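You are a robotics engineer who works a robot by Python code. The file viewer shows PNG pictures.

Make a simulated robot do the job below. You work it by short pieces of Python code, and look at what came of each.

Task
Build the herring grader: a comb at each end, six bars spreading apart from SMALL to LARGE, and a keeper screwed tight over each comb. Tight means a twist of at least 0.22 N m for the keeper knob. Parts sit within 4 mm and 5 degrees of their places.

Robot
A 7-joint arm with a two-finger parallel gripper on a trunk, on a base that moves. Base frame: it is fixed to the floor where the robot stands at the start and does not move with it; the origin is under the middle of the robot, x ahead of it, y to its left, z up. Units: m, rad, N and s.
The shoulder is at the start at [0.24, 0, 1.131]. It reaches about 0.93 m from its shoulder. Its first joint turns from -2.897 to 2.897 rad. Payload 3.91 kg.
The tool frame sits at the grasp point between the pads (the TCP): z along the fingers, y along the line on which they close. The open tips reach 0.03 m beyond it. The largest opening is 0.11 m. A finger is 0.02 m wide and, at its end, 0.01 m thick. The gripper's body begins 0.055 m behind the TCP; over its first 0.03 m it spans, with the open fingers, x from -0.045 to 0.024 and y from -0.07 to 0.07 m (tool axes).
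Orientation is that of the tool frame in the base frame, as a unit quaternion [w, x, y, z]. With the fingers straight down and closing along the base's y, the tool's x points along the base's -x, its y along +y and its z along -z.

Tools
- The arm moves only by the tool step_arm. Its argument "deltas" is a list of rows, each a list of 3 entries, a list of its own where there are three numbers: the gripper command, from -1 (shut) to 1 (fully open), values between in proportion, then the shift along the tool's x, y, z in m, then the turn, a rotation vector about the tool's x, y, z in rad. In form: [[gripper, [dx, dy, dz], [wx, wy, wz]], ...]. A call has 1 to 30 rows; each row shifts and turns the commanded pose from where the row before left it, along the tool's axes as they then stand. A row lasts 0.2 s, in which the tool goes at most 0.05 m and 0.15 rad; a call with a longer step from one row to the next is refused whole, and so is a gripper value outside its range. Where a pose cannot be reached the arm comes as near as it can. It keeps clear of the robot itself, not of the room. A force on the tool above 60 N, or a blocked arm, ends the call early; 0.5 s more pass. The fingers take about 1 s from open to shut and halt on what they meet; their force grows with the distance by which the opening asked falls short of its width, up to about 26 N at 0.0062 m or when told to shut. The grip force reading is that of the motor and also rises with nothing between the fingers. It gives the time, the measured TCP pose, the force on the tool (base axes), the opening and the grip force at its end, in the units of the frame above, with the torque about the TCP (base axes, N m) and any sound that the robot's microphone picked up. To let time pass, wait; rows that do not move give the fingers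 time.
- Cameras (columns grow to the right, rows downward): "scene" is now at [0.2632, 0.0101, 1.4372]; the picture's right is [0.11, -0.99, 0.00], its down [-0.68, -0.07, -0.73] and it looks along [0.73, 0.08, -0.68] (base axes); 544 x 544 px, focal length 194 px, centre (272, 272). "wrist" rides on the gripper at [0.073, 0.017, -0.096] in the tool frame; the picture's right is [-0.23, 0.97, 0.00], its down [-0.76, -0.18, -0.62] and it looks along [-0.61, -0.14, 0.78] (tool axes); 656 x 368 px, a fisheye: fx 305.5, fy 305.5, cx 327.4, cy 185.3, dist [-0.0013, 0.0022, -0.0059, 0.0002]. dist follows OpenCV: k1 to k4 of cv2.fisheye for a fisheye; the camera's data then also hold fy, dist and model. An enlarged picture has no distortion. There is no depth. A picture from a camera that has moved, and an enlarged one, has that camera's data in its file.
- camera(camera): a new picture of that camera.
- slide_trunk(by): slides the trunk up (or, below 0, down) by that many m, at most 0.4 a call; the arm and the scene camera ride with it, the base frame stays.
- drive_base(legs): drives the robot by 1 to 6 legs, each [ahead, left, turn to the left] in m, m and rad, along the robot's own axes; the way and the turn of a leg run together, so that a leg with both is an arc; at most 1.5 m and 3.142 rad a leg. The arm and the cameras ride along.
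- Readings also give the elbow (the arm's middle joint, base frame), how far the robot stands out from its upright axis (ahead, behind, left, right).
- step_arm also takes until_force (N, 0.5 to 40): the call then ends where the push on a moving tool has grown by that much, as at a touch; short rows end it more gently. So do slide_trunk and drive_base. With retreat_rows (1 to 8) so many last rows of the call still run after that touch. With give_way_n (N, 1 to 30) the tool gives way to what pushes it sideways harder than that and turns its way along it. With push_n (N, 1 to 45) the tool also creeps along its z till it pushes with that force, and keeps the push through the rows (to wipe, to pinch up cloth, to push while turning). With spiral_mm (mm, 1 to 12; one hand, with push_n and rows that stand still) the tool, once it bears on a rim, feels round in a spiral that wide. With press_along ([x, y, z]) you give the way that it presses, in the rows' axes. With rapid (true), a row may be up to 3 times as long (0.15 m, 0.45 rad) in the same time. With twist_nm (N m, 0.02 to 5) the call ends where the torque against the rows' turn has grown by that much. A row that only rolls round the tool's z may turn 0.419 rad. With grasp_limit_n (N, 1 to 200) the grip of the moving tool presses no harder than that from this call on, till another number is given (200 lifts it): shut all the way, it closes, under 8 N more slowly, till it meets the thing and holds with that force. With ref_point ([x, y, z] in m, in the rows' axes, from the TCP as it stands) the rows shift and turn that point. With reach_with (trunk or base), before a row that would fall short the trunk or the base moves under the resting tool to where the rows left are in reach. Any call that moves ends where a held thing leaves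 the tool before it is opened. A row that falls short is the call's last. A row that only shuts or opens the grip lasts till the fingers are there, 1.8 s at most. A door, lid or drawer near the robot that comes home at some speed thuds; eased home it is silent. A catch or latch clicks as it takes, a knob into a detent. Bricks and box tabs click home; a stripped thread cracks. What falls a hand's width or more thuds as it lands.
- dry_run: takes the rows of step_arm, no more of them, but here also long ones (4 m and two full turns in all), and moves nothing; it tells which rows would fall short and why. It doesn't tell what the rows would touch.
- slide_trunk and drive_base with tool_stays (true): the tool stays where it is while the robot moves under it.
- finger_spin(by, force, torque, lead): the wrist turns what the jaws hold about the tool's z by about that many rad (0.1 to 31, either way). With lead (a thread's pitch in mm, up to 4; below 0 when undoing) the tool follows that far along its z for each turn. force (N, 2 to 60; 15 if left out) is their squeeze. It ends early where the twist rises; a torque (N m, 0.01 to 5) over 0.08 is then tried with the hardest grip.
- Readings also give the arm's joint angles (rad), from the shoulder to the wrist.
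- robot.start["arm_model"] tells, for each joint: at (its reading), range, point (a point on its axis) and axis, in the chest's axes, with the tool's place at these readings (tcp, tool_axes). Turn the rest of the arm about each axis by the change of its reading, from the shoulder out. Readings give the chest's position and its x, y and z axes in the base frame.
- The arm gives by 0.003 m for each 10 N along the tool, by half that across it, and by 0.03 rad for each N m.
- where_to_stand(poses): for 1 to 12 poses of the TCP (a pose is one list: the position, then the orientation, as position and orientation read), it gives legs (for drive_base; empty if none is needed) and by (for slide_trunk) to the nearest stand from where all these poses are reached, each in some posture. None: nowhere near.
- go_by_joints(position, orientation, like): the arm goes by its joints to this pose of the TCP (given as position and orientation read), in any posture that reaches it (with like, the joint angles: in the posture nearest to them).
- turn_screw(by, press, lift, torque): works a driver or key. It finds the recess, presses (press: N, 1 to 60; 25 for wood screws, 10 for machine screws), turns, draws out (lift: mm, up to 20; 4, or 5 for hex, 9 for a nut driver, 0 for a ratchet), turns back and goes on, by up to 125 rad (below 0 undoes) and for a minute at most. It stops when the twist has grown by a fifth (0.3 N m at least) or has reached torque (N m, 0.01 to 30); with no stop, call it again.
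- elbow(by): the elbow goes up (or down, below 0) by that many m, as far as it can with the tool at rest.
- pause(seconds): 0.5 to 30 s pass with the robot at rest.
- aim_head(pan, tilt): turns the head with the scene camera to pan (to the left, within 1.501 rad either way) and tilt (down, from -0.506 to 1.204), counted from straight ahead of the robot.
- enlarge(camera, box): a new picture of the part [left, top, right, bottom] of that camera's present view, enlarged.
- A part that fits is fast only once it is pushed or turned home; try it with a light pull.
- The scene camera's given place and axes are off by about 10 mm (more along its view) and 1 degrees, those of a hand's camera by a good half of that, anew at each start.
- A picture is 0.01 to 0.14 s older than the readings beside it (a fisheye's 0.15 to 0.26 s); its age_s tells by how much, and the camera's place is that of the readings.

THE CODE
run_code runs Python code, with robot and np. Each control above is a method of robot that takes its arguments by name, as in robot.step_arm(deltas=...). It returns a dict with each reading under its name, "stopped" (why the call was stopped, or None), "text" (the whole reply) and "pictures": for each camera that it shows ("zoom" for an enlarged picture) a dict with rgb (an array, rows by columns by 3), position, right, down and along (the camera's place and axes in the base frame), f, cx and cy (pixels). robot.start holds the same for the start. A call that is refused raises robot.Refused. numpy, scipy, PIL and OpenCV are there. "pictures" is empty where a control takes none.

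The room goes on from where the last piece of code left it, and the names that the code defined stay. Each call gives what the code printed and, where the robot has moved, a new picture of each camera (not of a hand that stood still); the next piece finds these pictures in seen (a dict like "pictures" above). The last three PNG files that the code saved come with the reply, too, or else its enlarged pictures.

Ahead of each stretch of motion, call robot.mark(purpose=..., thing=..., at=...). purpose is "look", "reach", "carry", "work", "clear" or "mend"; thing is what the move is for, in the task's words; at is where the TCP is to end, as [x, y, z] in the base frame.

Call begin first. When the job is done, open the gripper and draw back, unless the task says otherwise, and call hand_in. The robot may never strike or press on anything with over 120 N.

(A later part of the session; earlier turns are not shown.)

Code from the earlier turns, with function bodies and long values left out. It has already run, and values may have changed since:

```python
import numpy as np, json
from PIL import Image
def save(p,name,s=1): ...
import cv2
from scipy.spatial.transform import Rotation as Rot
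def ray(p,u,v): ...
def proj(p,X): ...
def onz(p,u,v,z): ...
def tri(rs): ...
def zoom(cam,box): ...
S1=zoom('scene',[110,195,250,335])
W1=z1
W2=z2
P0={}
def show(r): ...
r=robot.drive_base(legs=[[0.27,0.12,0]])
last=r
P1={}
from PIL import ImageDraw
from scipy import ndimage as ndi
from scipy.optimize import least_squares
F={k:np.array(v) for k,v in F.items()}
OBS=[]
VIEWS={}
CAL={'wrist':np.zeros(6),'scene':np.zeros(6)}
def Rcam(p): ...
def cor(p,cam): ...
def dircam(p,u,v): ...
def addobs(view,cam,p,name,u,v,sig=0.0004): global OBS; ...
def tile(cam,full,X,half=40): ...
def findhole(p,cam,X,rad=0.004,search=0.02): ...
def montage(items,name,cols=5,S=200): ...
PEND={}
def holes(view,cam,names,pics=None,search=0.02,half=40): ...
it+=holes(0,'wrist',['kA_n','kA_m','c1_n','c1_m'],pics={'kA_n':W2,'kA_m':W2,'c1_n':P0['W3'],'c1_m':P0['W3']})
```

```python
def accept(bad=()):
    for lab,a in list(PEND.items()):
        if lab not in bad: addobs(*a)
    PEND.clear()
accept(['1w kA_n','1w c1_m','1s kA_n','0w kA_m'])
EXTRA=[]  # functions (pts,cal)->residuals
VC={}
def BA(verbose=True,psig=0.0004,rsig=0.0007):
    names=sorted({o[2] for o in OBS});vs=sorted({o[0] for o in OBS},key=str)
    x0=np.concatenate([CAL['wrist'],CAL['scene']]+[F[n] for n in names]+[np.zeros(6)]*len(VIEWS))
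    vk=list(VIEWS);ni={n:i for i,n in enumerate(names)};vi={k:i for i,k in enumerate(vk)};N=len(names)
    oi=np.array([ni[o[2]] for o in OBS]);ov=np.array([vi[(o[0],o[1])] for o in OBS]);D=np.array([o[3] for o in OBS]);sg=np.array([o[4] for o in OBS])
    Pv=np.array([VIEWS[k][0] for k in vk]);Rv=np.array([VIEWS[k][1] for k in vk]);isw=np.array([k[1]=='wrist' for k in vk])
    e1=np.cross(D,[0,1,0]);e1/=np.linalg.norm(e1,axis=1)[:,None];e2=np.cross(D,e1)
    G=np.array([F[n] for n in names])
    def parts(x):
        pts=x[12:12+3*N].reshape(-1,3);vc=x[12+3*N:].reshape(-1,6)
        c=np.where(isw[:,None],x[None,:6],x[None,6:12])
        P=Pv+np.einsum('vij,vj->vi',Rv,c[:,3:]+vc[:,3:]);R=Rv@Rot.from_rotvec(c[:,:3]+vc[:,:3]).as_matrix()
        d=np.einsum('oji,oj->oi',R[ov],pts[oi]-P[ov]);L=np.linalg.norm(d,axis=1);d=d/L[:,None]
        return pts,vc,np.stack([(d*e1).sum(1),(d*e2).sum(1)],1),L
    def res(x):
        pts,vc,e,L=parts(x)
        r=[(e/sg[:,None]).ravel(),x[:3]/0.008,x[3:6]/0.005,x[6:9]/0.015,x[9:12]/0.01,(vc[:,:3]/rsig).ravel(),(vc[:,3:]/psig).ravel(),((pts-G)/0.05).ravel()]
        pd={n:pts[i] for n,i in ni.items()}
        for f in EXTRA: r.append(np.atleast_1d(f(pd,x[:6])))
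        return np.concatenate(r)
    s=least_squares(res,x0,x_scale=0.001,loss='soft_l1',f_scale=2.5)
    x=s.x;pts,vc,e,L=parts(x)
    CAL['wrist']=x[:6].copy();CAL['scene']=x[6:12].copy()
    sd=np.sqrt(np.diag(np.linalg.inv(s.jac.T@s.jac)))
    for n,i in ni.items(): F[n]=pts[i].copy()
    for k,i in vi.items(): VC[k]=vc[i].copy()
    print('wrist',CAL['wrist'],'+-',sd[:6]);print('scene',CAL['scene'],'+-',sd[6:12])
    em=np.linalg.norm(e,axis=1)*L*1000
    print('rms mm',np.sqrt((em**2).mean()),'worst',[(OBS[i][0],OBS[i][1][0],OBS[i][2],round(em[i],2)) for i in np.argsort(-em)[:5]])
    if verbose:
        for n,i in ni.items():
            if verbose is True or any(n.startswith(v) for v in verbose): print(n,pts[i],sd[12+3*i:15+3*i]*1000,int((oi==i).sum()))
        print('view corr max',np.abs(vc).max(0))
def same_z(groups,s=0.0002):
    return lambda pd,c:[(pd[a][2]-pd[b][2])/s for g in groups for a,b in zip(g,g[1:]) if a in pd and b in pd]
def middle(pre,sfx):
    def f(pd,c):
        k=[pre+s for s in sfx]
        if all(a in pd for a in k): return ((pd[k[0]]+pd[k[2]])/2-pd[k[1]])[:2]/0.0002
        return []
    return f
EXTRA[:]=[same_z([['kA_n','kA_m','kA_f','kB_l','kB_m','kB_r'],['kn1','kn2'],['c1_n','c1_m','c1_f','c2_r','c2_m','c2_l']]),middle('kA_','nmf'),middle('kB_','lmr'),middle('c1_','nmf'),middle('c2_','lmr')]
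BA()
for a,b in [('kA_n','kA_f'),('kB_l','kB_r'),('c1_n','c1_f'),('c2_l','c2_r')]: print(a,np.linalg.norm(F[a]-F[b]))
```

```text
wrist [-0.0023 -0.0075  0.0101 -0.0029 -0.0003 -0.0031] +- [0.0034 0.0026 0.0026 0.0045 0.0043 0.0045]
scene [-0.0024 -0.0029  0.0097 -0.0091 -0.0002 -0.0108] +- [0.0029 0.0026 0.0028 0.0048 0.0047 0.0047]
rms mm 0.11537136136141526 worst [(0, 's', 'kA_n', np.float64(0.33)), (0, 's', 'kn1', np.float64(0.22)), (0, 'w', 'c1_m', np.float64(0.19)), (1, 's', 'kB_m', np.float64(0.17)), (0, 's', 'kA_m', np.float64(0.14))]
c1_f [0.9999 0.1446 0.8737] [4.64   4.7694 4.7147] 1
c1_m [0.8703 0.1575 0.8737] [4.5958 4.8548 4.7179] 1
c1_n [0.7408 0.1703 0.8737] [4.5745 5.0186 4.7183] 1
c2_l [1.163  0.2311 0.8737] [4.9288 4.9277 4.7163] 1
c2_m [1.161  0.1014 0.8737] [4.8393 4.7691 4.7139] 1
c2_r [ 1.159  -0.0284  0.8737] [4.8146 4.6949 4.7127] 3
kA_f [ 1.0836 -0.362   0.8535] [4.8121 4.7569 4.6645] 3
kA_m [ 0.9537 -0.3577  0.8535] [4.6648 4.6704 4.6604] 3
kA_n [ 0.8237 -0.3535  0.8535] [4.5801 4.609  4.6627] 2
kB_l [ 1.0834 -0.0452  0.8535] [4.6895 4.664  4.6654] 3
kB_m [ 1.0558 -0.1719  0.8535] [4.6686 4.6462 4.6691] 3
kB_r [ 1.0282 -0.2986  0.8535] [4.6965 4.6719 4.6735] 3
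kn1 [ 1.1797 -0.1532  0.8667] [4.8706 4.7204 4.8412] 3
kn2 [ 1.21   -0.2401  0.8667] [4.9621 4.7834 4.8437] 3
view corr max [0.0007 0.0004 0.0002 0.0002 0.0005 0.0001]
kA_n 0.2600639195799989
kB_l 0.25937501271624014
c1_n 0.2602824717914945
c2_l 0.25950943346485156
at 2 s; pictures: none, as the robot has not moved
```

```python
def cS(p): return cor(p,'scene')
def cW(p): return cor(p,'wrist')
for n,a,b in [('L_n',(403,278),(935,735)),('L_m',(447,190),(808,855)),('L_f',(485,133),(710,925))]:
    X,e=tri([ray(cS(S1),*a),ray(cW(W1),b[0]/1.5,b[1]/1.5)]);F[n]=X;print(n,X,e)
for n,a,m in [('S_n',(31,241),'L_n'),('S_m',(113,162),'L_m'),('S_f',(182,108),'L_f')]:
    F[n]=onz(cS(S1),*a,F[m][2]);print(n,F[n])
def crop(p,cam,X,half=0.03,S=330,marks=(),dz=0):
    # re-render view looking straight at X with world-up upright; returns virtual pinhole picture
    q=cor(p,cam);C=np.array(X)+[0,0,dz];a=C-q['position'];L=np.linalg.norm(a);a/=L
    up=np.array([0,0,1.]) if abs(a[2])<0.999 else np.array([1.,0,0])
    rt=np.cross(a,up);rt/=np.linalg.norm(rt);dn=np.cross(a,rt);f=S/2/(half/L)
    uu,vv=np.meshgrid(np.arange(S)+.5,np.arange(S)+.5)
    d=(uu[...,None]-S/2)/f*rt+(vv[...,None]-S/2)/f*dn+a
    x,y,z=d@q['right'],d@q['down'],d@q['along']
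    im=cv2.remap(p['rgb'],(p['cx']+p['f']*x/z-.5).astype('f4'),(p['cy']+p['f']*y/z-.5).astype('f4'),cv2.INTER_CUBIC)
    return dict(rgb=im,position=q['position'],right=rt,down=dn,along=a,f=f,cx=S/2,cy=S/2,src=p,cam=cam,srcq=q)
def stretch(im):
    lo,hi=np.percentile(im[im.sum(2)>0],[0.5,99.7]);return np.clip((im.astype(float)-lo)/(hi-lo)*255,0,255).astype(np.uint8)
CR={}
def sheet(crs,name,cols=3,marks=None,grid=True):
    S=crs[0][1]['rgb'].shape[0];rows=(len(crs)+cols-1)//cols;M=Image.new('RGB',(cols*S,rows*S))
    for i,(lab,c) in enumerate(crs):
        CR[lab]=c
        im=Image.fromarray(stretch(c['rgb']));d=ImageDraw.Draw(im)
        if grid:
            for t in range(0,S,50):
                d.line([(t,0),(t,6)],fill=(255,255,0));d.line([(0,t),(6,t)],fill=(255,255,0))
        if marks: marks(lab,c,d)
        d.text((10,S-14),lab,fill=(255,255,0));M.paste(im,((i%cols)*S,(i//cols)*S))
    M.save(name)
fs=robot.camera(camera='scene')['pictures']['scene']
for n in['S_n','S_m','S_f']: P1['S_'+n]=tile('scene',fs,F[n]-[0,0,.02],40)
crs=[('1s '+n,crop(P1['S_'+n],'scene',F[n],0.035,dz=-.02)) for n in['S_n','S_m','S_f']]
crs+=[('0s '+n,crop(P0['S_small'],'scene',F[n],0.035,dz=-.02)) for n in['S_n','S_m','S_f']]
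crs+=[('0s '+n,crop(P0['S_large'],'scene',F[n],0.035,dz=-.02)) for n in['L_n','L_m','L_f']]
sheet(crs,'m.png')
```

```text
L_n [0.749  0.2836 0.9836] [0.000380353062275027, 0.0003803530622753193]
L_m [0.8789 0.278  0.9901] [0.001224440317438179, 0.001224440317438489]
L_f [1.0059 0.2701 0.9828] [0.0007484469261414466, 0.0007484469261416336]
S_n [0.7686 0.6662 0.9836]
S_m [0.8995 0.6606 0.9901]
S_f [1.0318 0.6579 0.9828]
at 2 s; pictures: m.png
```

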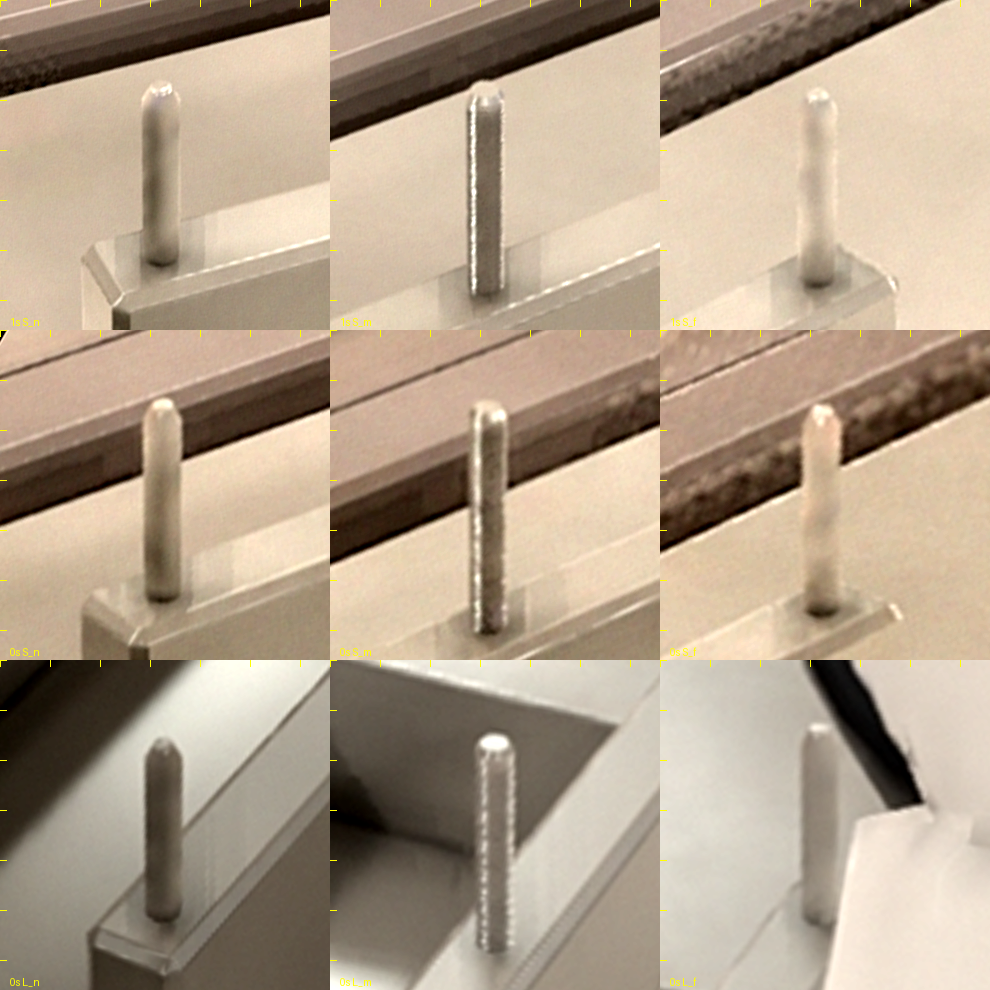

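```python
def click(lab,u,v,name=None,sig=0.0006):
    c=CR[lab];o,d=ray(c,u,v);uv=proj(c['srcq'],o+d)
    view=lab.split()[0][:-1];view=int(view) if view.isdigit() else view
    addobs(view,c['cam'],c['src'],name or lab.split()[1],*uv,sig=sig)
for lab,uv in {'1s S_n':(161,89),'1s S_m':(156,92),'1s S_f':(158,95),'0s S_n':(162,74),'0s S_m':(159,78),'0s S_f':(162,80),'0s L_n':(163.5,84),'0s L_m':(165,82),'0s L_f':(159,69)}.items(): click(lab,*uv)
Rt0=np.array(robot.start['arm_model']['tool_axes']).T
u_,_,vt_=np.linalg.svd(Rt0);Rt0=u_@vt_
pw0=robot.start['pictures']['wrist']
MR=Rt0.T@Rcam(pw0); MP=Rt0.T@(pw0['position']-np.array(robot.start['position']))
print(MR,MP)
def pose():
    p=robot.camera(camera='wrist')['pictures']['wrist'];R=Rcam(p)@MR.T
    return np.array(p['position'])-R@MP,R
def Rdown(yaw):  # fingers down; yaw 0: closing along y, camera on the robot's side
    return Rot.from_rotvec([0,0,yaw]).as_matrix()@np.diag([-1.,1,-1])
def yawof(R): return np.arctan2(-R[1,0],-R[0,0])
def G(w): return float(np.clip(2*w/0.11-1,-1,1))
def rows_from(p,R,poses):
    rows=[]
    for (g,p2,R2) in poses:
        rows.append([float(g),[float(a) for a in R.T@(p2-p)],[float(a) for a in Rot.from_matrix(R.T@R2).as_rotvec()]]);p,R=p2,R2
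    return rows
def plan(wps,g0,v=0.04,wv=0.12,start=None,rnd=0.03):
    # wps: list of (pos,R,g); corners rounded, speed eased
    p,R=start or pose()
    K=[(p,R,g0)]+[(np.array(a,float),b,c) for a,b,c in wps]
    Pn=[];Rn=[];Gn=[];ref=K[0][1]
    for (a,Ra,ga),(b,Rb,gb) in zip(K,K[1:]):
        rv=Rot.from_matrix(Rb@Ra.T).as_rotvec();n=max(2,int(max(np.linalg.norm(b-a)/v,np.linalg.norm(rv)/wv)*40))
        for t in np.arange(n)/n: Pn.append(a+(b-a)*t);Rn.append(Rot.from_rotvec(rv*t).as_matrix()@Ra);Gn.append(ga+(gb-ga)*t)
    Pn.append(K[-1][0]);Rn.append(K[-1][1]);Gn.append(K[-1][2]);Pn=np.array(Pn);N=len(Pn)
    k=min(int(rnd/v*40),N//2-1)
    if len(K)>2 and k>1:
        ext=np.vstack([2*Pn[0]-Pn[k:0:-1],Pn,2*Pn[-1]-Pn[-2:-k-2:-1]]);Pn=ndi.uniform_filter1d(ext,2*k+1,axis=0)[k:-k]
    n=int(np.ceil(N/40+1.2))
    wts=np.ones(n)
    if n>=4: wts[0]=wts[-1]=0.4
    elif n==3: wts[0]=wts[-1]=0.7
    s=np.cumsum(wts)/wts.sum();idx=np.round(s*(N-1)).astype(int)
    return rows_from(p,R,[(Gn[i],Pn[i],Rn[i]) for i in idx])
GC=[1.0]
def go(wps,v=0.04,wv=0.12,rnd=0.03,dry=False,**kw):
    global last
    rows=plan(wps,GC[0],v,wv,rnd=rnd)
    if dry: print(len(rows),robot.dry_run(deltas=rows[:30])['text']);return
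    for i in range(0,len(rows),30):
        last=robot.step_arm(deltas=rows[i:i+30],**kw)
        if last['stopped']: break
    GC[0]=wps[-1][2];show(last);p,R=pose()
    print('err mm',(p-np.array(wps[-1][0]))*1000,'rot deg',np.degrees(Rot.from_matrix(R@wps[-1][1].T).as_rotvec()))
    return last
d=F['c1_f']-F['c1_n'];yaw1=np.arctan2(d[1],d[0]);print(np.degrees(yaw1),pose())
go([([0.80,0.16,1.06],Rdown(yaw1),G(.05))],dry=True)
robot.mark(purpose='reach',thing='narrow comb',at=[0.80,0.16,1.06])
r=go([([0.80,0.16,1.06],Rdown(yaw1),G(.05))])
```

```text
[[-0.2264 -0.7624 -0.6062]
 [ 0.974  -0.1769 -0.1413]
 [ 0.0005 -0.6225  0.7826]] [ 0.0716  0.0169 -0.0951]
-5.646670462040084 (array([ 0.8142, -0.1601,  1.1575]), array([[-1.    , -0.001 , -0.0014],
       [-0.001 ,  1.    , -0.0021],
       [ 0.0014, -0.0021, -1.    ]]))
10 every row is in reach
{'stopped': None, 'clock': 4.4, 'position': [0.7989, 0.161, 1.0606], 'orientation': [-0.001, 0.048, 0.999, 0.0], 'ft_force': [-0.1, 0.9, -0.1], 'ft_torque': [-0.02, 0.03, -0.03], 'width': 0.0498, 'finger_force': 0.0, 'joint angles': [-1.382, 1.763, 1.187, 2.412, 1.155, 1.676, 2.152], 'elbow': [0.6044, 0.4625, 1.2158], 'robot x, y, heading': [0.2658, 0.1224, 0.001]}
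["joints allow a turn about the tool's z of: [0.873, -1.047]"]
err mm [-0.8517  0.3101 -0.3271] rot deg [ 0.0276 -0.0825  0.0725]
at 4 s; pictures: scene, wrist
```

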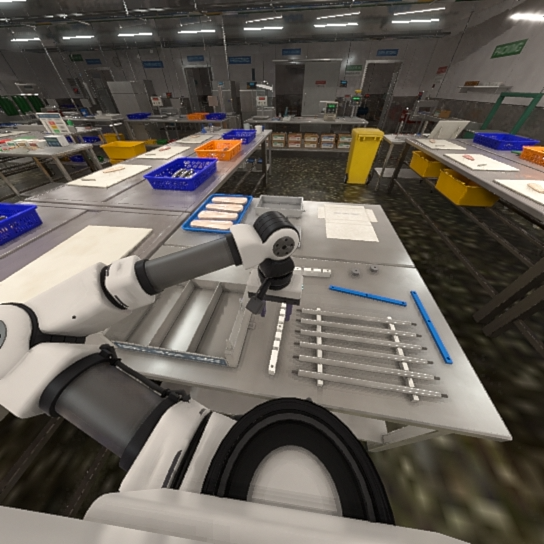

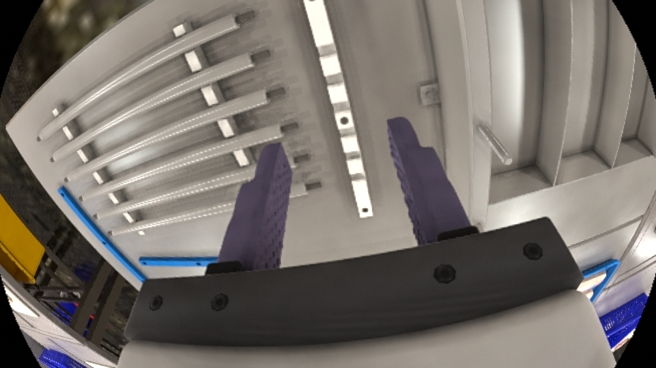

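```python
def findhole(p,cam,X,rad=0.0047,search=0.012):
    q=cor(p,cam);c=proj(q,X);dist=(X-q['position'])@q['along'];L=np.linalg.norm(X-q['position'])
    pr=p['f']*rad/dist*np.sqrt(L/dist); R=int(pr*search/rad+pr*2)
    g=p['rgb'].astype(float).max(2)
    x0,y0=max(int(c[0])-R,0),max(int(c[1])-R,0)
    sub=g[y0:max(int(c[1])+R,0),x0:max(int(c[0])+R,0)]
    if sub.size<100: return None
    k=int(pr*2.9)|1
    bg=cv2.morphologyEx(ndi.gaussian_filter(sub,1),cv2.MORPH_CLOSE,cv2.getStructuringElement(cv2.MORPH_ELLIPSE,(k,k)))
    dd=(bg-ndi.gaussian_filter(sub,0.7))/bg
    sm=ndi.gaussian_filter(dd,pr*0.5)
    yy,xx=np.mgrid[:sub.shape[0],:sub.shape[1]]
    sm=sm*np.exp(-((xx+x0-c[0])**2+(yy+y0-c[1])**2)/(2*(pr*search/rad*0.7)**2))
    iy,ix=np.unravel_index(sm.argmax(),sm.shape)
    lab,n=ndi.label(dd>0.38*dd[iy,ix]);m=ndi.binary_fill_holes(lab==lab[iy,ix])
    cs,_=cv2.findContours(m.astype(np.uint8),cv2.RETR_EXTERNAL,cv2.CHAIN_APPROX_NONE)
    if not cs: return None
    cs=max(cs,key=len)
    if len(cs)<6: return None
    e=cv2.fitEllipse(cs)
    return (e[0][0]+x0+0.5,e[0][1]+y0+0.5),e[1],e[2],pr
def holes(view,cam,names,search=0.01,half=40):
    out=[];full=robot.camera(camera=cam)['pictures'][cam]
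    for n in names:
        p=tile(cam,full,F[n],half)
        if p is None: continue
        h=findhole(p,cam,F[n],0.0042 if n.startswith('kn') else 0.0048,search)
        if h is None: continue
        lab=f'{view}{cam[0]} {n}';PEND[lab]=(view,cam,p,n,*h[0]);out.append((lab,p,h))
    return out
def pins(view,cam,names,half=0.02,dz=-0.008,box=45):
    full=robot.camera(camera=cam)['pictures'][cam];out=[]
    for n in names:
        p=tile(cam,full,F[n]+[0,0,dz],box)
        if p is not None: out.append((f'{view}{cam[0]} {n}',crop(p,cam,F[n],half,dz=dz)))
    return out
RD=[]
def logread():
    p=robot.camera(camera='wrist')['pictures']['wrist'];R=Rcam(p)@MR.T
    RD.append(R.T@(p['position']-np.array(last['position'])))
RD+= [MP.copy(),np.array([0.0727,0.0159,-0.0951])];logread()
it=holes(2,'wrist',['c1_n','c1_m','c1_f','kA_n','kA_m','kB_m','kB_r'])+holes(2,'scene',['c1_n','c1_m','c1_f','c2_r','c2_m','kA_n','kA_m','kA_f','kB_l','kB_m','kB_r','kn1','kn2'])
montage(it,'m.png',7,160)
sheet(pins(2,'wrist',['L_m','L_f'])+pins(2,'scene',['L_n','L_m','L_f']),'p.png')
save(zoom('scene',[305,185,395,275]),'a.png',1.5)
```

```text
at 4 s; pictures: m.png, p.png, a.png
```

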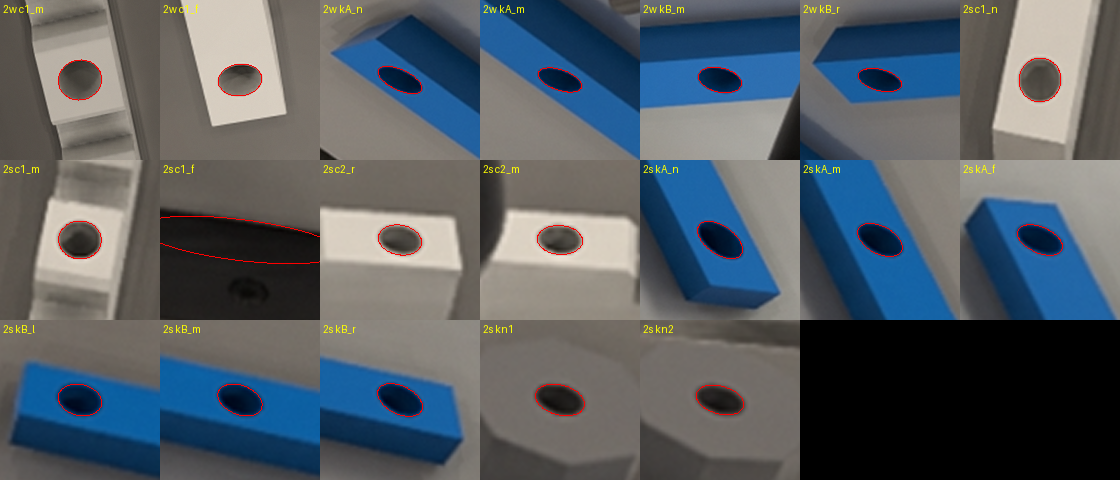

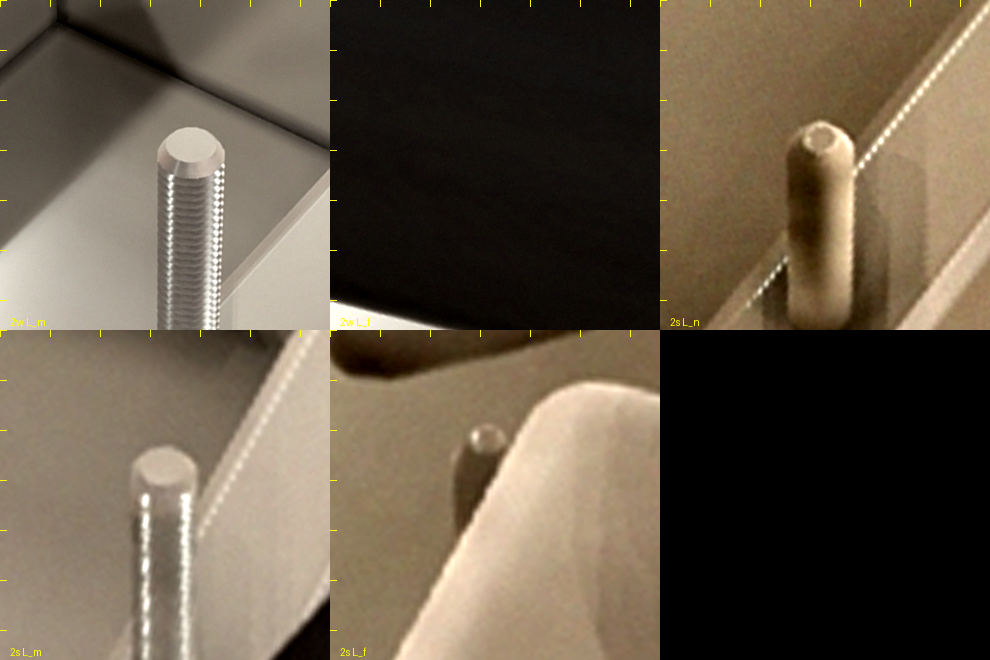

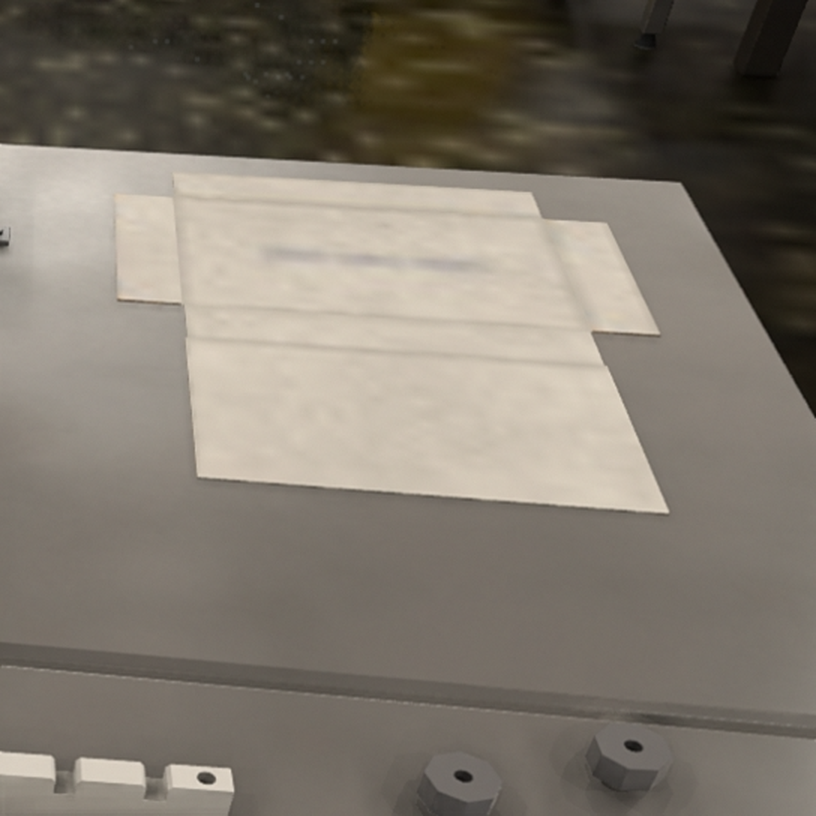

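```python
accept(['2s c1_f'])
for lab,uv in {'2w L_m':(191,145),'2s L_n':(160,138),'2s L_m':(164,136),'2s L_f':(156,108)}.items(): click(lab,*uv)
def frame_c(pd,c):
    if not all(k in pd for k in['S_n','S_m','S_f','L_n','L_m','L_f']): return []
    a=pd['S_f']-pd['S_n'];b=pd['L_f']-pd['L_n'];m=pd['S_m']-pd['L_m']
    r=[*((a-b)[:2]/0.0002),(a[:2]@m[:2])/0.38/0.0002]
    Ls=[np.linalg.norm((pd[x]-pd[y])[:2]) for x,y in[('S_n','S_f'),('kA_n','kA_f'),('kB_l','kB_r'),('c1_n','c1_f'),('c2_l','c2_r')]]
    return r+[(l-Ls[0])/0.0002 for l in Ls[1:]]
EXTRA+=[same_z([['S_n','S_f','L_n','L_f'],['S_m','L_m']]),middle('S_','nmf'),middle('L_','nmf'),frame_c]
BA()
print(np.linalg.norm(F['S_n']-F['S_f']),np.linalg.norm(F['S_m']-F['L_m']))
P2={}
P2['fR']=zoom('wrist',[360,95,470,205]);P2['fL']=zoom('wrist',[215,120,325,230]);P2['pose']=pose()
save(P2['fR'],'a.png',1.5);save(P2['fL'],'b.png',1.5)
```

```text
wrist [-0.0031 -0.0085  0.0059  0.0017 -0.0053 -0.0028] +- [0.0016 0.0013 0.0014 0.0041 0.0044 0.0042]
scene [-0.0043 -0.0032  0.0072 -0.0114  0.0036 -0.0078] +- [0.0014 0.0015 0.0015 0.0043 0.0044 0.0044]
rms mm 0.13494084272227475 worst [(1, 'w', 'c2_l', np.float64(0.4)), (0, 's', 'S_n', np.float64(0.31)), (0, 's', 'kA_n', np.float64(0.24)), (0, 'w', 'c1_n', np.float64(0.24)), (0, 's', 'S_f', np.float64(0.21))]
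L_f [1.003  0.2734 0.98  ] [4.2003 3.9931 4.4727] 2
L_m [0.8745 0.2793 0.9862] [4.2336 4.0257 4.459 ] 3
L_n [0.7459 0.2853 0.98  ] [4.2815 4.0791 4.4739] 2
S_f [1.0206 0.6539 0.9801] [4.3373 4.2156 4.4753] 2
S_m [0.8921 0.6599 0.9862] [4.3813 4.2641 4.4633] 2
S_n [0.7636 0.6659 0.9801] [4.4347 4.3261 4.4777] 2
c1_f [0.9919 0.1458 0.8727] [4.1329 3.9612 4.4508] 2
c1_m [0.8637 0.1577 0.8727] [4.1656 4.009  4.4556] 3
c1_n [0.7355 0.1697 0.8727] [4.2165 4.0661 4.4581] 2
c2_l [1.1535 0.2322 0.8723] [4.166  3.9608 4.4596] 1
c2_m [1.152  0.1037 0.8724] [4.1363 3.9169 4.4555] 2
c2_r [ 1.1504 -0.025   0.8726] [4.1316 3.8894 4.4533] 4
kA_f [ 1.0768 -0.3561  0.8529] [4.1193 3.8886 4.4612] 4
kA_m [ 0.9482 -0.3524  0.8528] [4.1348 3.923  4.4592] 5
kA_n [ 0.8196 -0.3486  0.8528] [4.1719 3.965  4.4569] 4
kB_l [ 1.0754 -0.0418  0.8529] [4.0934 3.9042 4.4595] 4
kB_m [ 1.0485 -0.1675  0.853 ] [4.0935 3.8973 4.4606] 5
kB_r [ 1.0216 -0.2934  0.853 ] [4.1129 3.9057 4.4634] 5
kn1 [ 1.1712 -0.1486  0.866 ] [4.1472 3.87   4.5084] 4
kn2 [ 1.2015 -0.2347  0.866 ] [4.1784 3.8622 4.5099] 4
view corr max [0.0021 0.001  0.002  0.001  0.0016 0.0007]
0.2573112426431638 0.38095441102963923
at 4 s; pictures: a.png, b.png
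```

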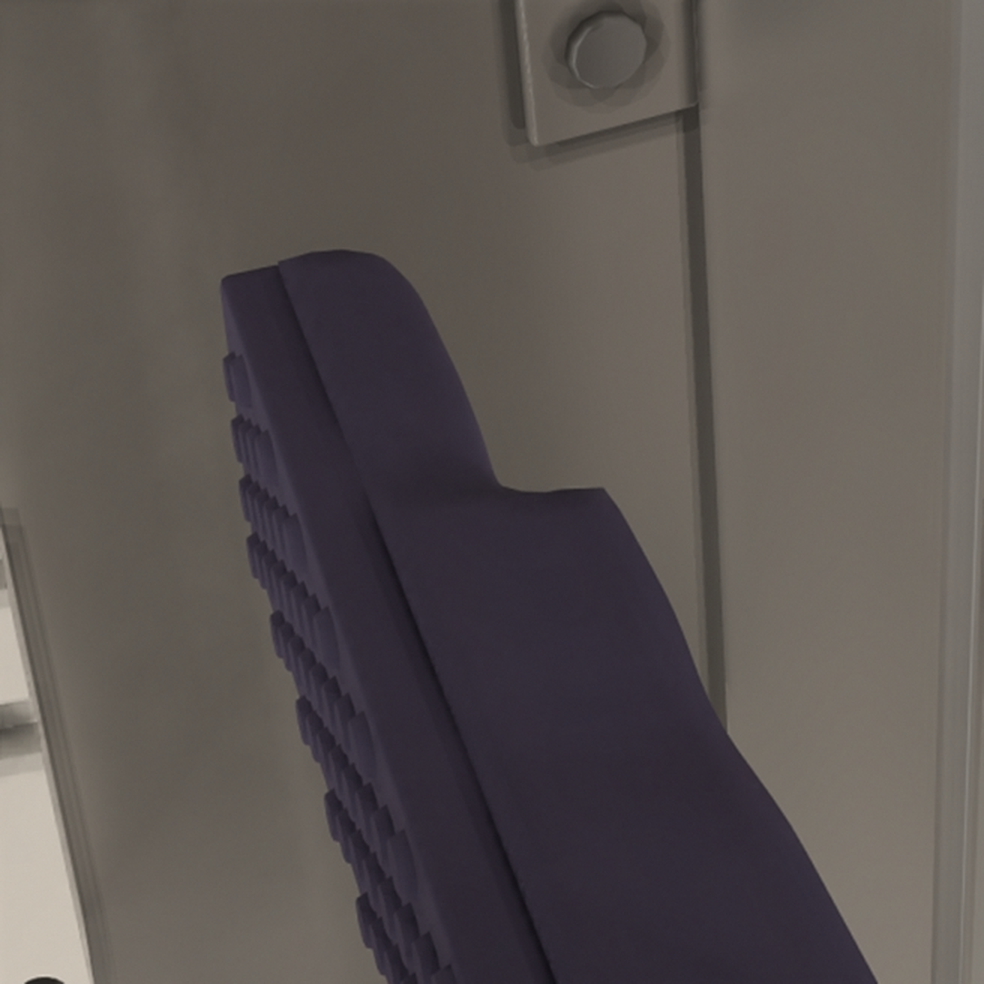

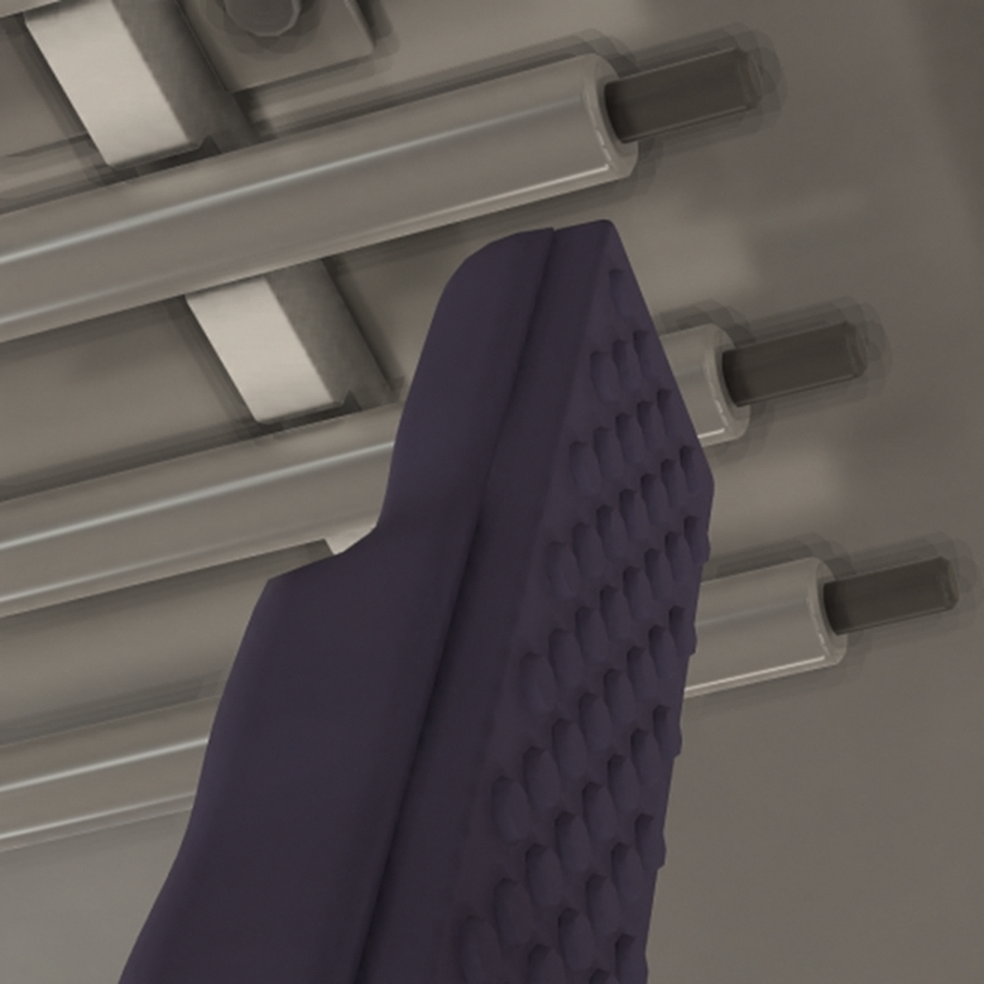

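```python
print(VIEWS[(1,'scene')][0],VIEWS[(2,'scene')][0],Rot.from_matrix(VIEWS[(1,'scene')][1].T@VIEWS[(2,'scene')][1]).as_rotvec())
for n in['kA_m','kB_l','kn1','c2_m']:
    a=[o[3] for o in OBS if o[1]=='scene' and o[2]==n and o[0] in(1,2)];print(n,a[1]-a[0])
for k,v in VC.items(): print(k,v)
print(RD)
FO=[('j',1,.0498,dircam(P2['fR'],278/1.5,263/1.5)),('j',-1,.0498,dircam(P2['fL'],555/1.5,229/1.5)),('j',1,.1099,dircam(W2,709/1.5,211/1.5)),
('c',1,.0498,dircam(P2['fR'],223/1.5,279/1.5)),('c',-1,.0498,dircam(P2['fL'],609/1.5,221/1.5)),('c',1,.1099,dircam(W2,677/1.5,219/1.5)),
('s',1,.0498,dircam(P2['fR'],603/1.5,489/1.5)),('s',-1,.0498,dircam(P2['fL'],271/1.5,581/1.5)),('s',1,.1099,dircam(W2,944/1.5,319/1.5)),
('d',-1,.0498,dircam(P2['fL'],713/1.5,487/1.5)),('d',1,.1099,dircam(W2,673/1.5,372/1.5))]
def fres(x,free=False):
    cp=x[:3];pts={'j':x[3:6],'c':x[6:9],'s':x[9:12],'d':x[6:9]*[-1,1,1]}
    R=MR@Rot.from_rotvec(CAL['wrist'][:3]+x[12:15]).as_matrix();r=[]
    for n,s,wd,d in FO:
        X=pts[n].copy();X[1]=s*(wd/2+X[1]);v=X-cp;r+=list(np.cross(R@d,v)/0.0002)
    return r+[(x[8]-0.03)/0.0001]+list(x[12:15]/0.0015)
s=least_squares(fres,np.r_[MP,.01,.003,.03,.01,0,.03,.01,.015,0,0,0,0],x_scale=.001)
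print(s.x,np.abs(s.fun).max(),np.sqrt(np.diag(np.linalg.inv(s.jac.T@s.jac)))[:3])
print('BA cam pos in tool',MP+MR@CAL['wrist'][3:])
```

```text
[0.532  0.133  1.4368] [0.531  0.1321 1.4387] [ 0.0014 -0.0002  0.0003]
kA_m [-0.0012  0.0026  0.0003]
kB_l [-0.0008  0.0034 -0.    ]
kn1 [-0.0009  0.0032  0.0004]
c2_m [-0.0006  0.0037  0.0002]
(1, 'wrist') [ 0.0021 -0.0004  0.0005 -0.001  -0.0016 -0.0007]
(1, 'scene') [-0.0004 -0.      0.     -0.      0.0002 -0.0001]
(0, 'scene') [-0.0001  0.0003 -0.      0.0001  0.0001  0.    ]
(0, 'wrist') [-0.001  -0.0005  0.001   0.0001  0.0008  0.0006]
(2, 'wrist') [-0.0005  0.001  -0.002   0.0008  0.0002  0.    ]
(2, 'scene') [ 0.0006 -0.0003  0.     -0.0001 -0.0003  0.0001]
[array([ 0.0716,  0.0169, -0.0951]), array([ 0.0727,  0.0159, -0.0951]), array([ 0.0713,  0.0162, -0.0942])]
[ 0.0778  0.0142 -0.0979  0.0103  0.0043  0.0296  0.0099  0.0012  0.03    0.0103  0.0148  0.0003  0.0001  0.0001  0.0007] 0.639490880344068 [0.0007 0.0002 0.001 ]
BA cam pos in tool [ 0.077   0.0198 -0.094 ]
at 4 s; pictures: none, as the robot has not moved
```

```python
MP=np.array([0.0724,0.0166,-0.0953]);CAMT=np.array([0.0778,0.0142,-0.0979])
EXTRA.append(lambda pd,c:(MP+MR@c[3:]-CAMT)/np.array([.0007,.0004,.001]))
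BA(psig=0.0007,rsig=0.0015)
def corv(p,view,cam):
    q=dict(p);P,R=VIEWS[(view,cam)];c=CAL[cam]+VC[(view,cam)]
    q['position']=P+R@c[3:];q['right'],q['down'],q['along']=(R@Rot.from_rotvec(c[:3]).as_matrix()).T;return q
def zbelow(q,u,v,xy):
    o,d=ray(q,u,v);t=((xy-o[:2])@d[:2])/(d[:2]@d[:2]);X=o+t*d;return X[2],np.linalg.norm(X[:2]-xy)
q=corv(P0['W3'],0,'wrist');zc=F['c1_m'][2]
a=onz(q,547/1.5,354/1.5,zc);b=onz(q,597/1.5,349/1.5,zc);print('comb corners',a,b,np.linalg.norm(a-b),zbelow(q,469/1.5,324/1.5,a[:2]),zbelow(q,519/1.5,319/1.5,b[:2]))
q=corv(P1['S_comb2'],1,'scene')
a=onz(q,499/1.8,398/1.8,zc);print('comb2',a,zbelow(q,486/1.8,452/1.8,a[:2]))
a=onz(q,486/1.8,565/1.8,F['kB_l'][2]);print('keeper',a,zbelow(q,484/1.8,584/1.8,a[:2]))
q=corv(P0['S_large'],0,'scene');print('wall top',zbelow(q,447/1.8,713/1.8,F['L_n'][:2]),zbelow(q,567/1.8,481/1.8,F['L_m'][:2]))
fs=robot.camera(camera='scene')['pictures']['scene'];fw=robot.camera(camera='wrist')['pictures']['wrist']
P2['S_c1']=zoom('scene',[235,295,325,385]);P2['W_c1']=zoom('wrist',[270,20,400,150]);P2['S_L']=zoom('scene',[195,280,285,370])
save(P2['S_c1'],'a.png',1.8);save(P2['W_c1'],'b.png',1.5);save(P2['S_L'],'c.png',1.8)
```

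```text
wrist [-0.0031 -0.0071  0.0046 -0.0035 -0.0021 -0.0048] +- [0.0018 0.0018 0.0021 0.0004 0.0008 0.0009]
scene [-0.0041 -0.0045  0.0061 -0.0058  0.0017 -0.011 ] +- [0.0017 0.0021 0.002  0.0014 0.0014 0.0014]
rms mm 0.11172899316674645 worst [(1, 'w', 'c2_l', np.float64(0.29)), (0, 's', 'S_n', np.float64(0.26)), (0, 's', 'L_f', np.float64(0.23)), (0, 's', 'kn1', np.float64(0.21)), (0, 's', 'S_f', np.float64(0.19))]
L_f [1.0024 0.2688 0.9836] [1.4437 1.2973 1.4941] 2
L_m [0.8739 0.2745 0.9898] [1.3023 1.1735 1.4384] 3
L_n [0.7454 0.2802 0.9836] [1.237  1.1443 1.4994] 2
S_f [1.0194 0.6494 0.9837] [1.9516 2.0113 1.5044] 2
S_m [0.8909 0.6551 0.9898] [1.8847 1.9652 1.4544] 2
S_n [0.7623 0.6608 0.9837] [1.8682 1.9756 1.5118] 2
c1_f [0.9916 0.1412 0.8763] [1.3067 1.1074 1.4239] 2
c1_m [0.8634 0.1529 0.8763] [1.115  0.9861 1.4415] 3
c1_n [0.7352 0.1646 0.8763] [1.0358 0.9831 1.446 ] 2
c2_l [1.153  0.2278 0.876 ] [1.7345 1.4625 1.4601] 1
c2_m [1.1517 0.0993 0.8761] [1.68   1.3255 1.4442] 2
c2_r [ 1.1504 -0.0294  0.8762] [1.7135 1.2615 1.4338] 4
kA_f [ 1.0774 -0.3607  0.8564] [1.7714 1.3217 1.4692] 4
kA_m [ 0.9487 -0.3572  0.8564] [1.564  1.1496 1.4657] 5
kA_n [ 0.8201 -0.3536  0.8563] [1.4276 1.0453 1.458 ] 4
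kB_l [ 1.0755 -0.0464  0.8564] [1.499 1.135 1.463] 4
kB_m [ 1.0488 -0.1722  0.8565] [1.5085 1.1084 1.4665] 5
kB_r [ 1.0221 -0.2981  0.8565] [1.5997 1.1784 1.4766] 5
kn1 [ 1.1714 -0.1531  0.8695] [1.8739 1.3114 1.5963] 4
kn2 [ 1.2019 -0.2391  0.8695] [2.0542 1.4265 1.6006] 4
view corr max [0.0025 0.0011 0.0021 0.0013 0.0013 0.0008]
comb corners [0.722  0.1574 0.8763] [0.724  0.1735 0.8763] 0.016229693886341042 (np.float64(0.8460407721473528), np.float64(0.0002088490907241642)) (np.float64(0.8468721795916376), np.float64(0.00017703570954080895))
comb2 [ 1.1426 -0.0407  0.8763] (np.float64(0.846963958627547), np.float64(0.0007285413897073981))
keeper [ 1.072  -0.0324  0.8564] (np.float64(0.8463849573702884), np.float64(0.0012298107117866097))
wall top (np.float64(0.9374554399198063), np.float64(0.0003328542921225564)) (np.float64(0.9378368389361244), np.float64(0.00011795126791207712))
at 4 s; pictures: a.png, b.png, c.png
```

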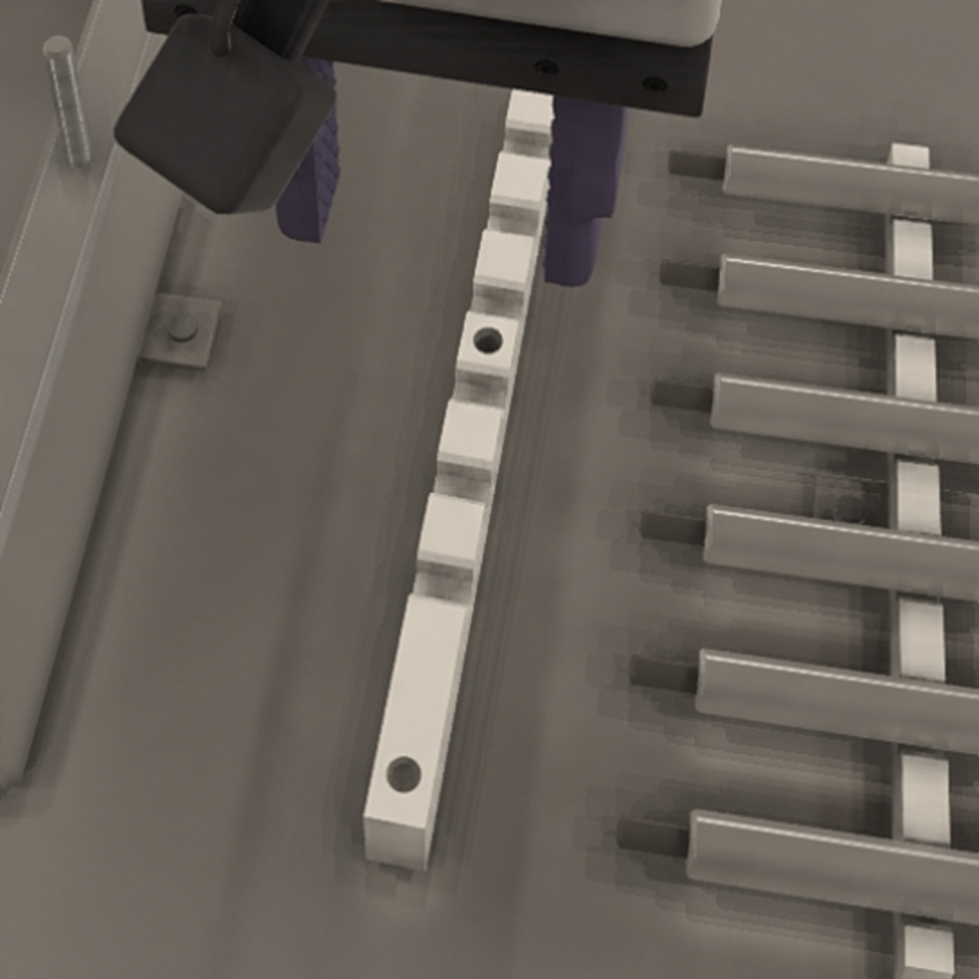

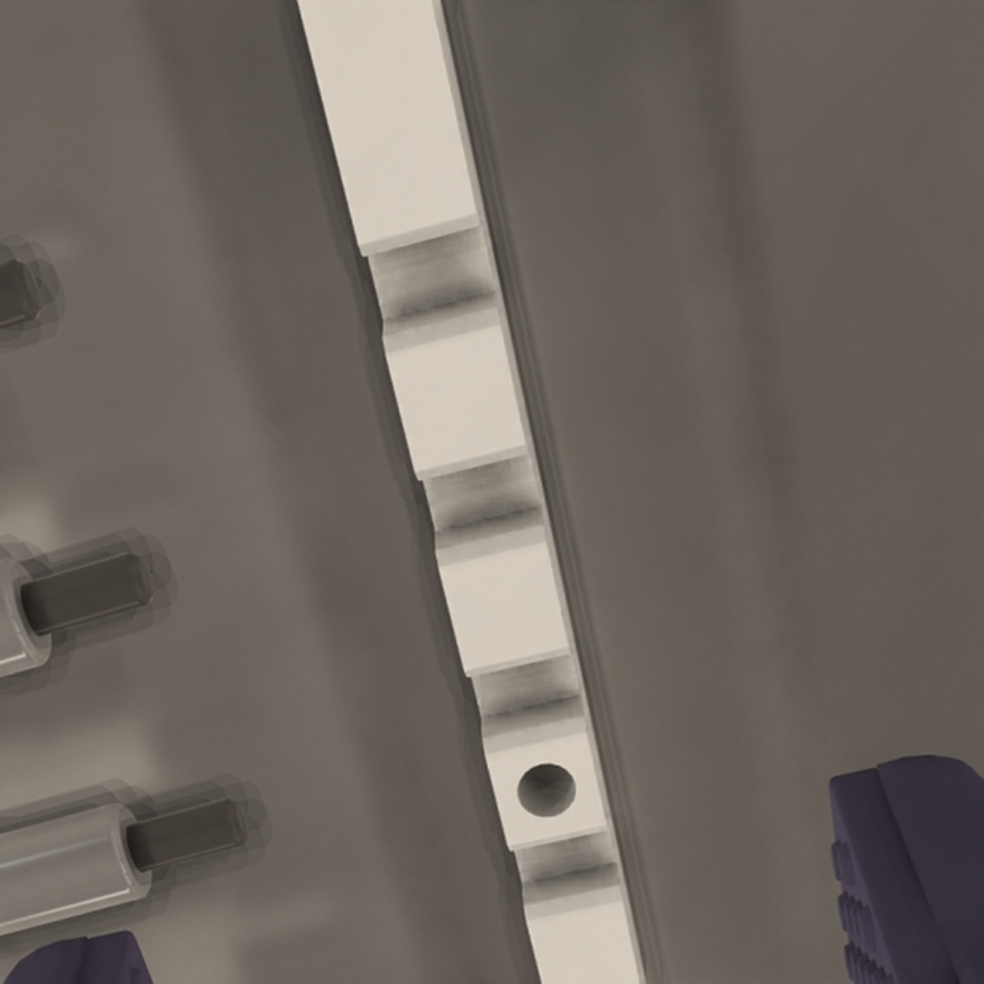

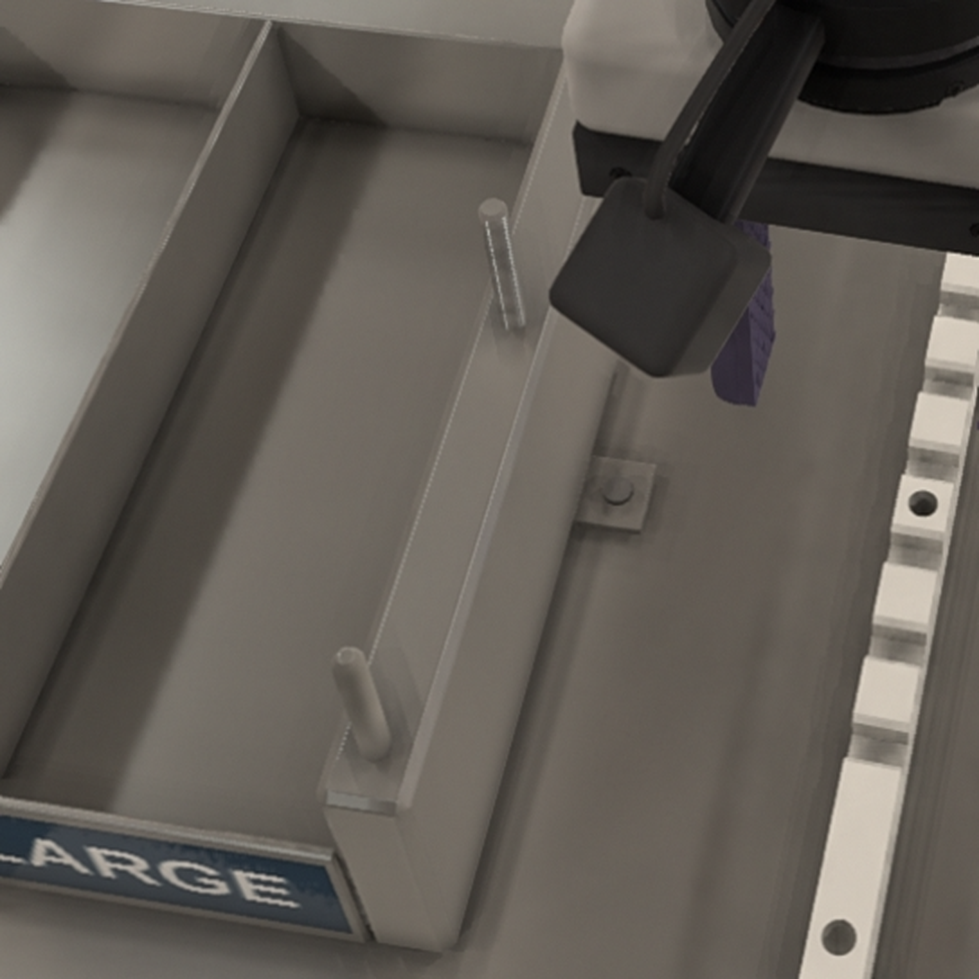

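```python
ZT=0.8465
d=F['c1_f']-F['c1_n'];yaw1=np.arctan2(d[1],d[0]);c=F['c1_m'].copy()
tgt=np.array([c[0],c[1],ZT+0.038])
robot.mark(purpose='reach',thing='narrow comb',at=list(tgt))
r=go([(tgt+[0,0,0.07],Rdown(yaw1),G(.042)),(tgt,Rdown(yaw1),G(.042))],v=0.03)
logread()
def intool(n_or_uv,p=None):
    pass
def hole_in_tool(guess,zt=None,rad=0.0048,search=0.006,lab='held'):
    # guess in tool frame; returns ray in tool frame and ellipse-based range
    full=robot.camera(camera='wrist')['pictures']['wrist'];R=Rcam(full)@MR.T;p0=full['position']-R@MP
    X=p0+R@np.array(guess);p=tile('wrist',full,X,55);h=findhole(p,'wrist',X,rad,search)
    q=cW(p);o,d=ray(q,*h[0]);o=R.T@(o-p0);d=R.T@d
    zt=guess[2] if zt is None else zt
    Xt=o+d*(zt-o[2])/d[2]
    return Xt,(lab,p,h),(o,d)
it=holes(3,'wrist',['c1_m'])+holes(3,'scene',['c1_n','c2_r','c2_m','kA_n','kB_l','kn2'])
montage(it,'m.png',7,160)
print(hole_in_tool([0,0,0.008])[0])
```

```text
{'stopped': None, 'clock': 6.5, 'position': [0.8616, 0.1522, 0.8838], 'orientation': [-0.002, 0.044, 0.999, 0.001], 'ft_force': [-1.0, -0.7, 0.4], 'ft_torque': [0.0, -0.02, -0.02], 'width': 0.0421, 'finger_force': 0.0, 'joint angles': [-1.225, 1.583, 1.705, 2.295, 1.649, 1.466, 2.159], 'elbow': [0.6642, 0.4477, 1.1318], 'robot x, y, heading': [0.2658, 0.1224, 0.001]}
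["joints allow a turn about the tool's z of: [0.698, -5.236]"]
err mm [-0.6339 -0.9394 -0.5999] rot deg [0.1741 0.1873 0.103 ]
[ 0.0014 -0.0011  0.008 ]
at 7 s; pictures: scene, wrist, m.png
```

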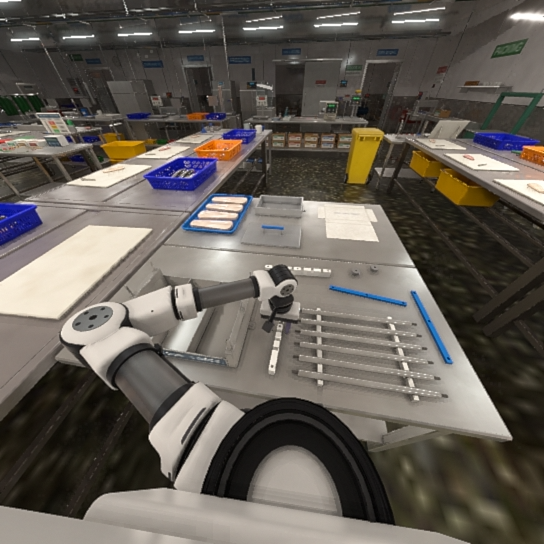

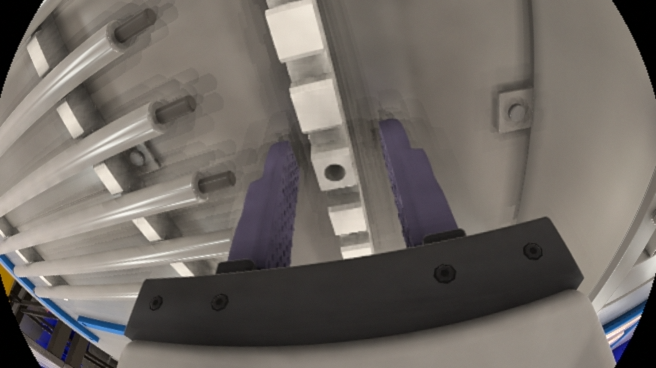

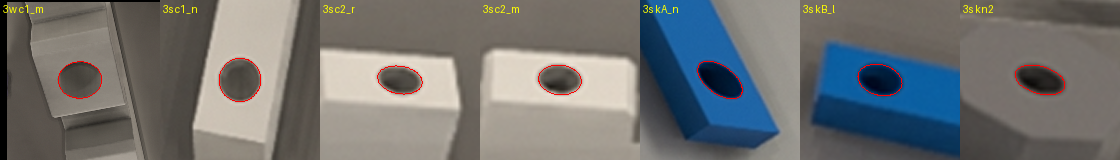

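```python
accept()
def grip(w,n=1,**kw):
    global last
    g=-1.0 if w is None else G(w)
    last=robot.step_arm(deltas=[[g,[0,0,0],[0,0,0]]]*n,**kw);GC[0]=g;show(last);return last
grip(None);logread()
Xt,h,rr=hole_in_tool([0,0,0.008]);print(Xt,h[2],pose())
montage([h],'m.png',1,200)
# stop treating this comb's holes as fixed landmarks for later views
```

```text
{'stopped': None, 'clock': 7.5, 'position': [0.8615, 0.1522, 0.8839], 'orientation': [-0.002, 0.044, 0.999, 0.001], 'ft_force': [-0.1, -0.4, 0.8], 'ft_torque': [0.0, 0.01, -0.02], 'width': 0.0159, 'finger_force': 26.0, 'joint angles': [-1.225, 1.583, 1.705, 2.297, 1.649, 1.464, 2.159], 'elbow': [0.6642, 0.4477, 1.1318], 'robot x, y, heading': [0.2658, 0.1224, 0.001]}
['mean force: [-0.09, -0.08, 0.16]', "joints allow a turn about the tool's z of: [0.698, -5.236]"]
[0.0066 0.002  0.008 ] ((334.4534606933594, 260.1750946044922), (216.91053771972656, 325.89263916015625), 167.63560485839844, np.float64(64.52964864032072)) (array([0.8626, 0.152 , 0.8839]), array([[-0.996 ,  0.0889, -0.0032],
       [ 0.0889,  0.996 ,  0.0026],
       [ 0.0034,  0.0023, -1.    ]]))
at 8 s; pictures: scene, wrist, m.png
```

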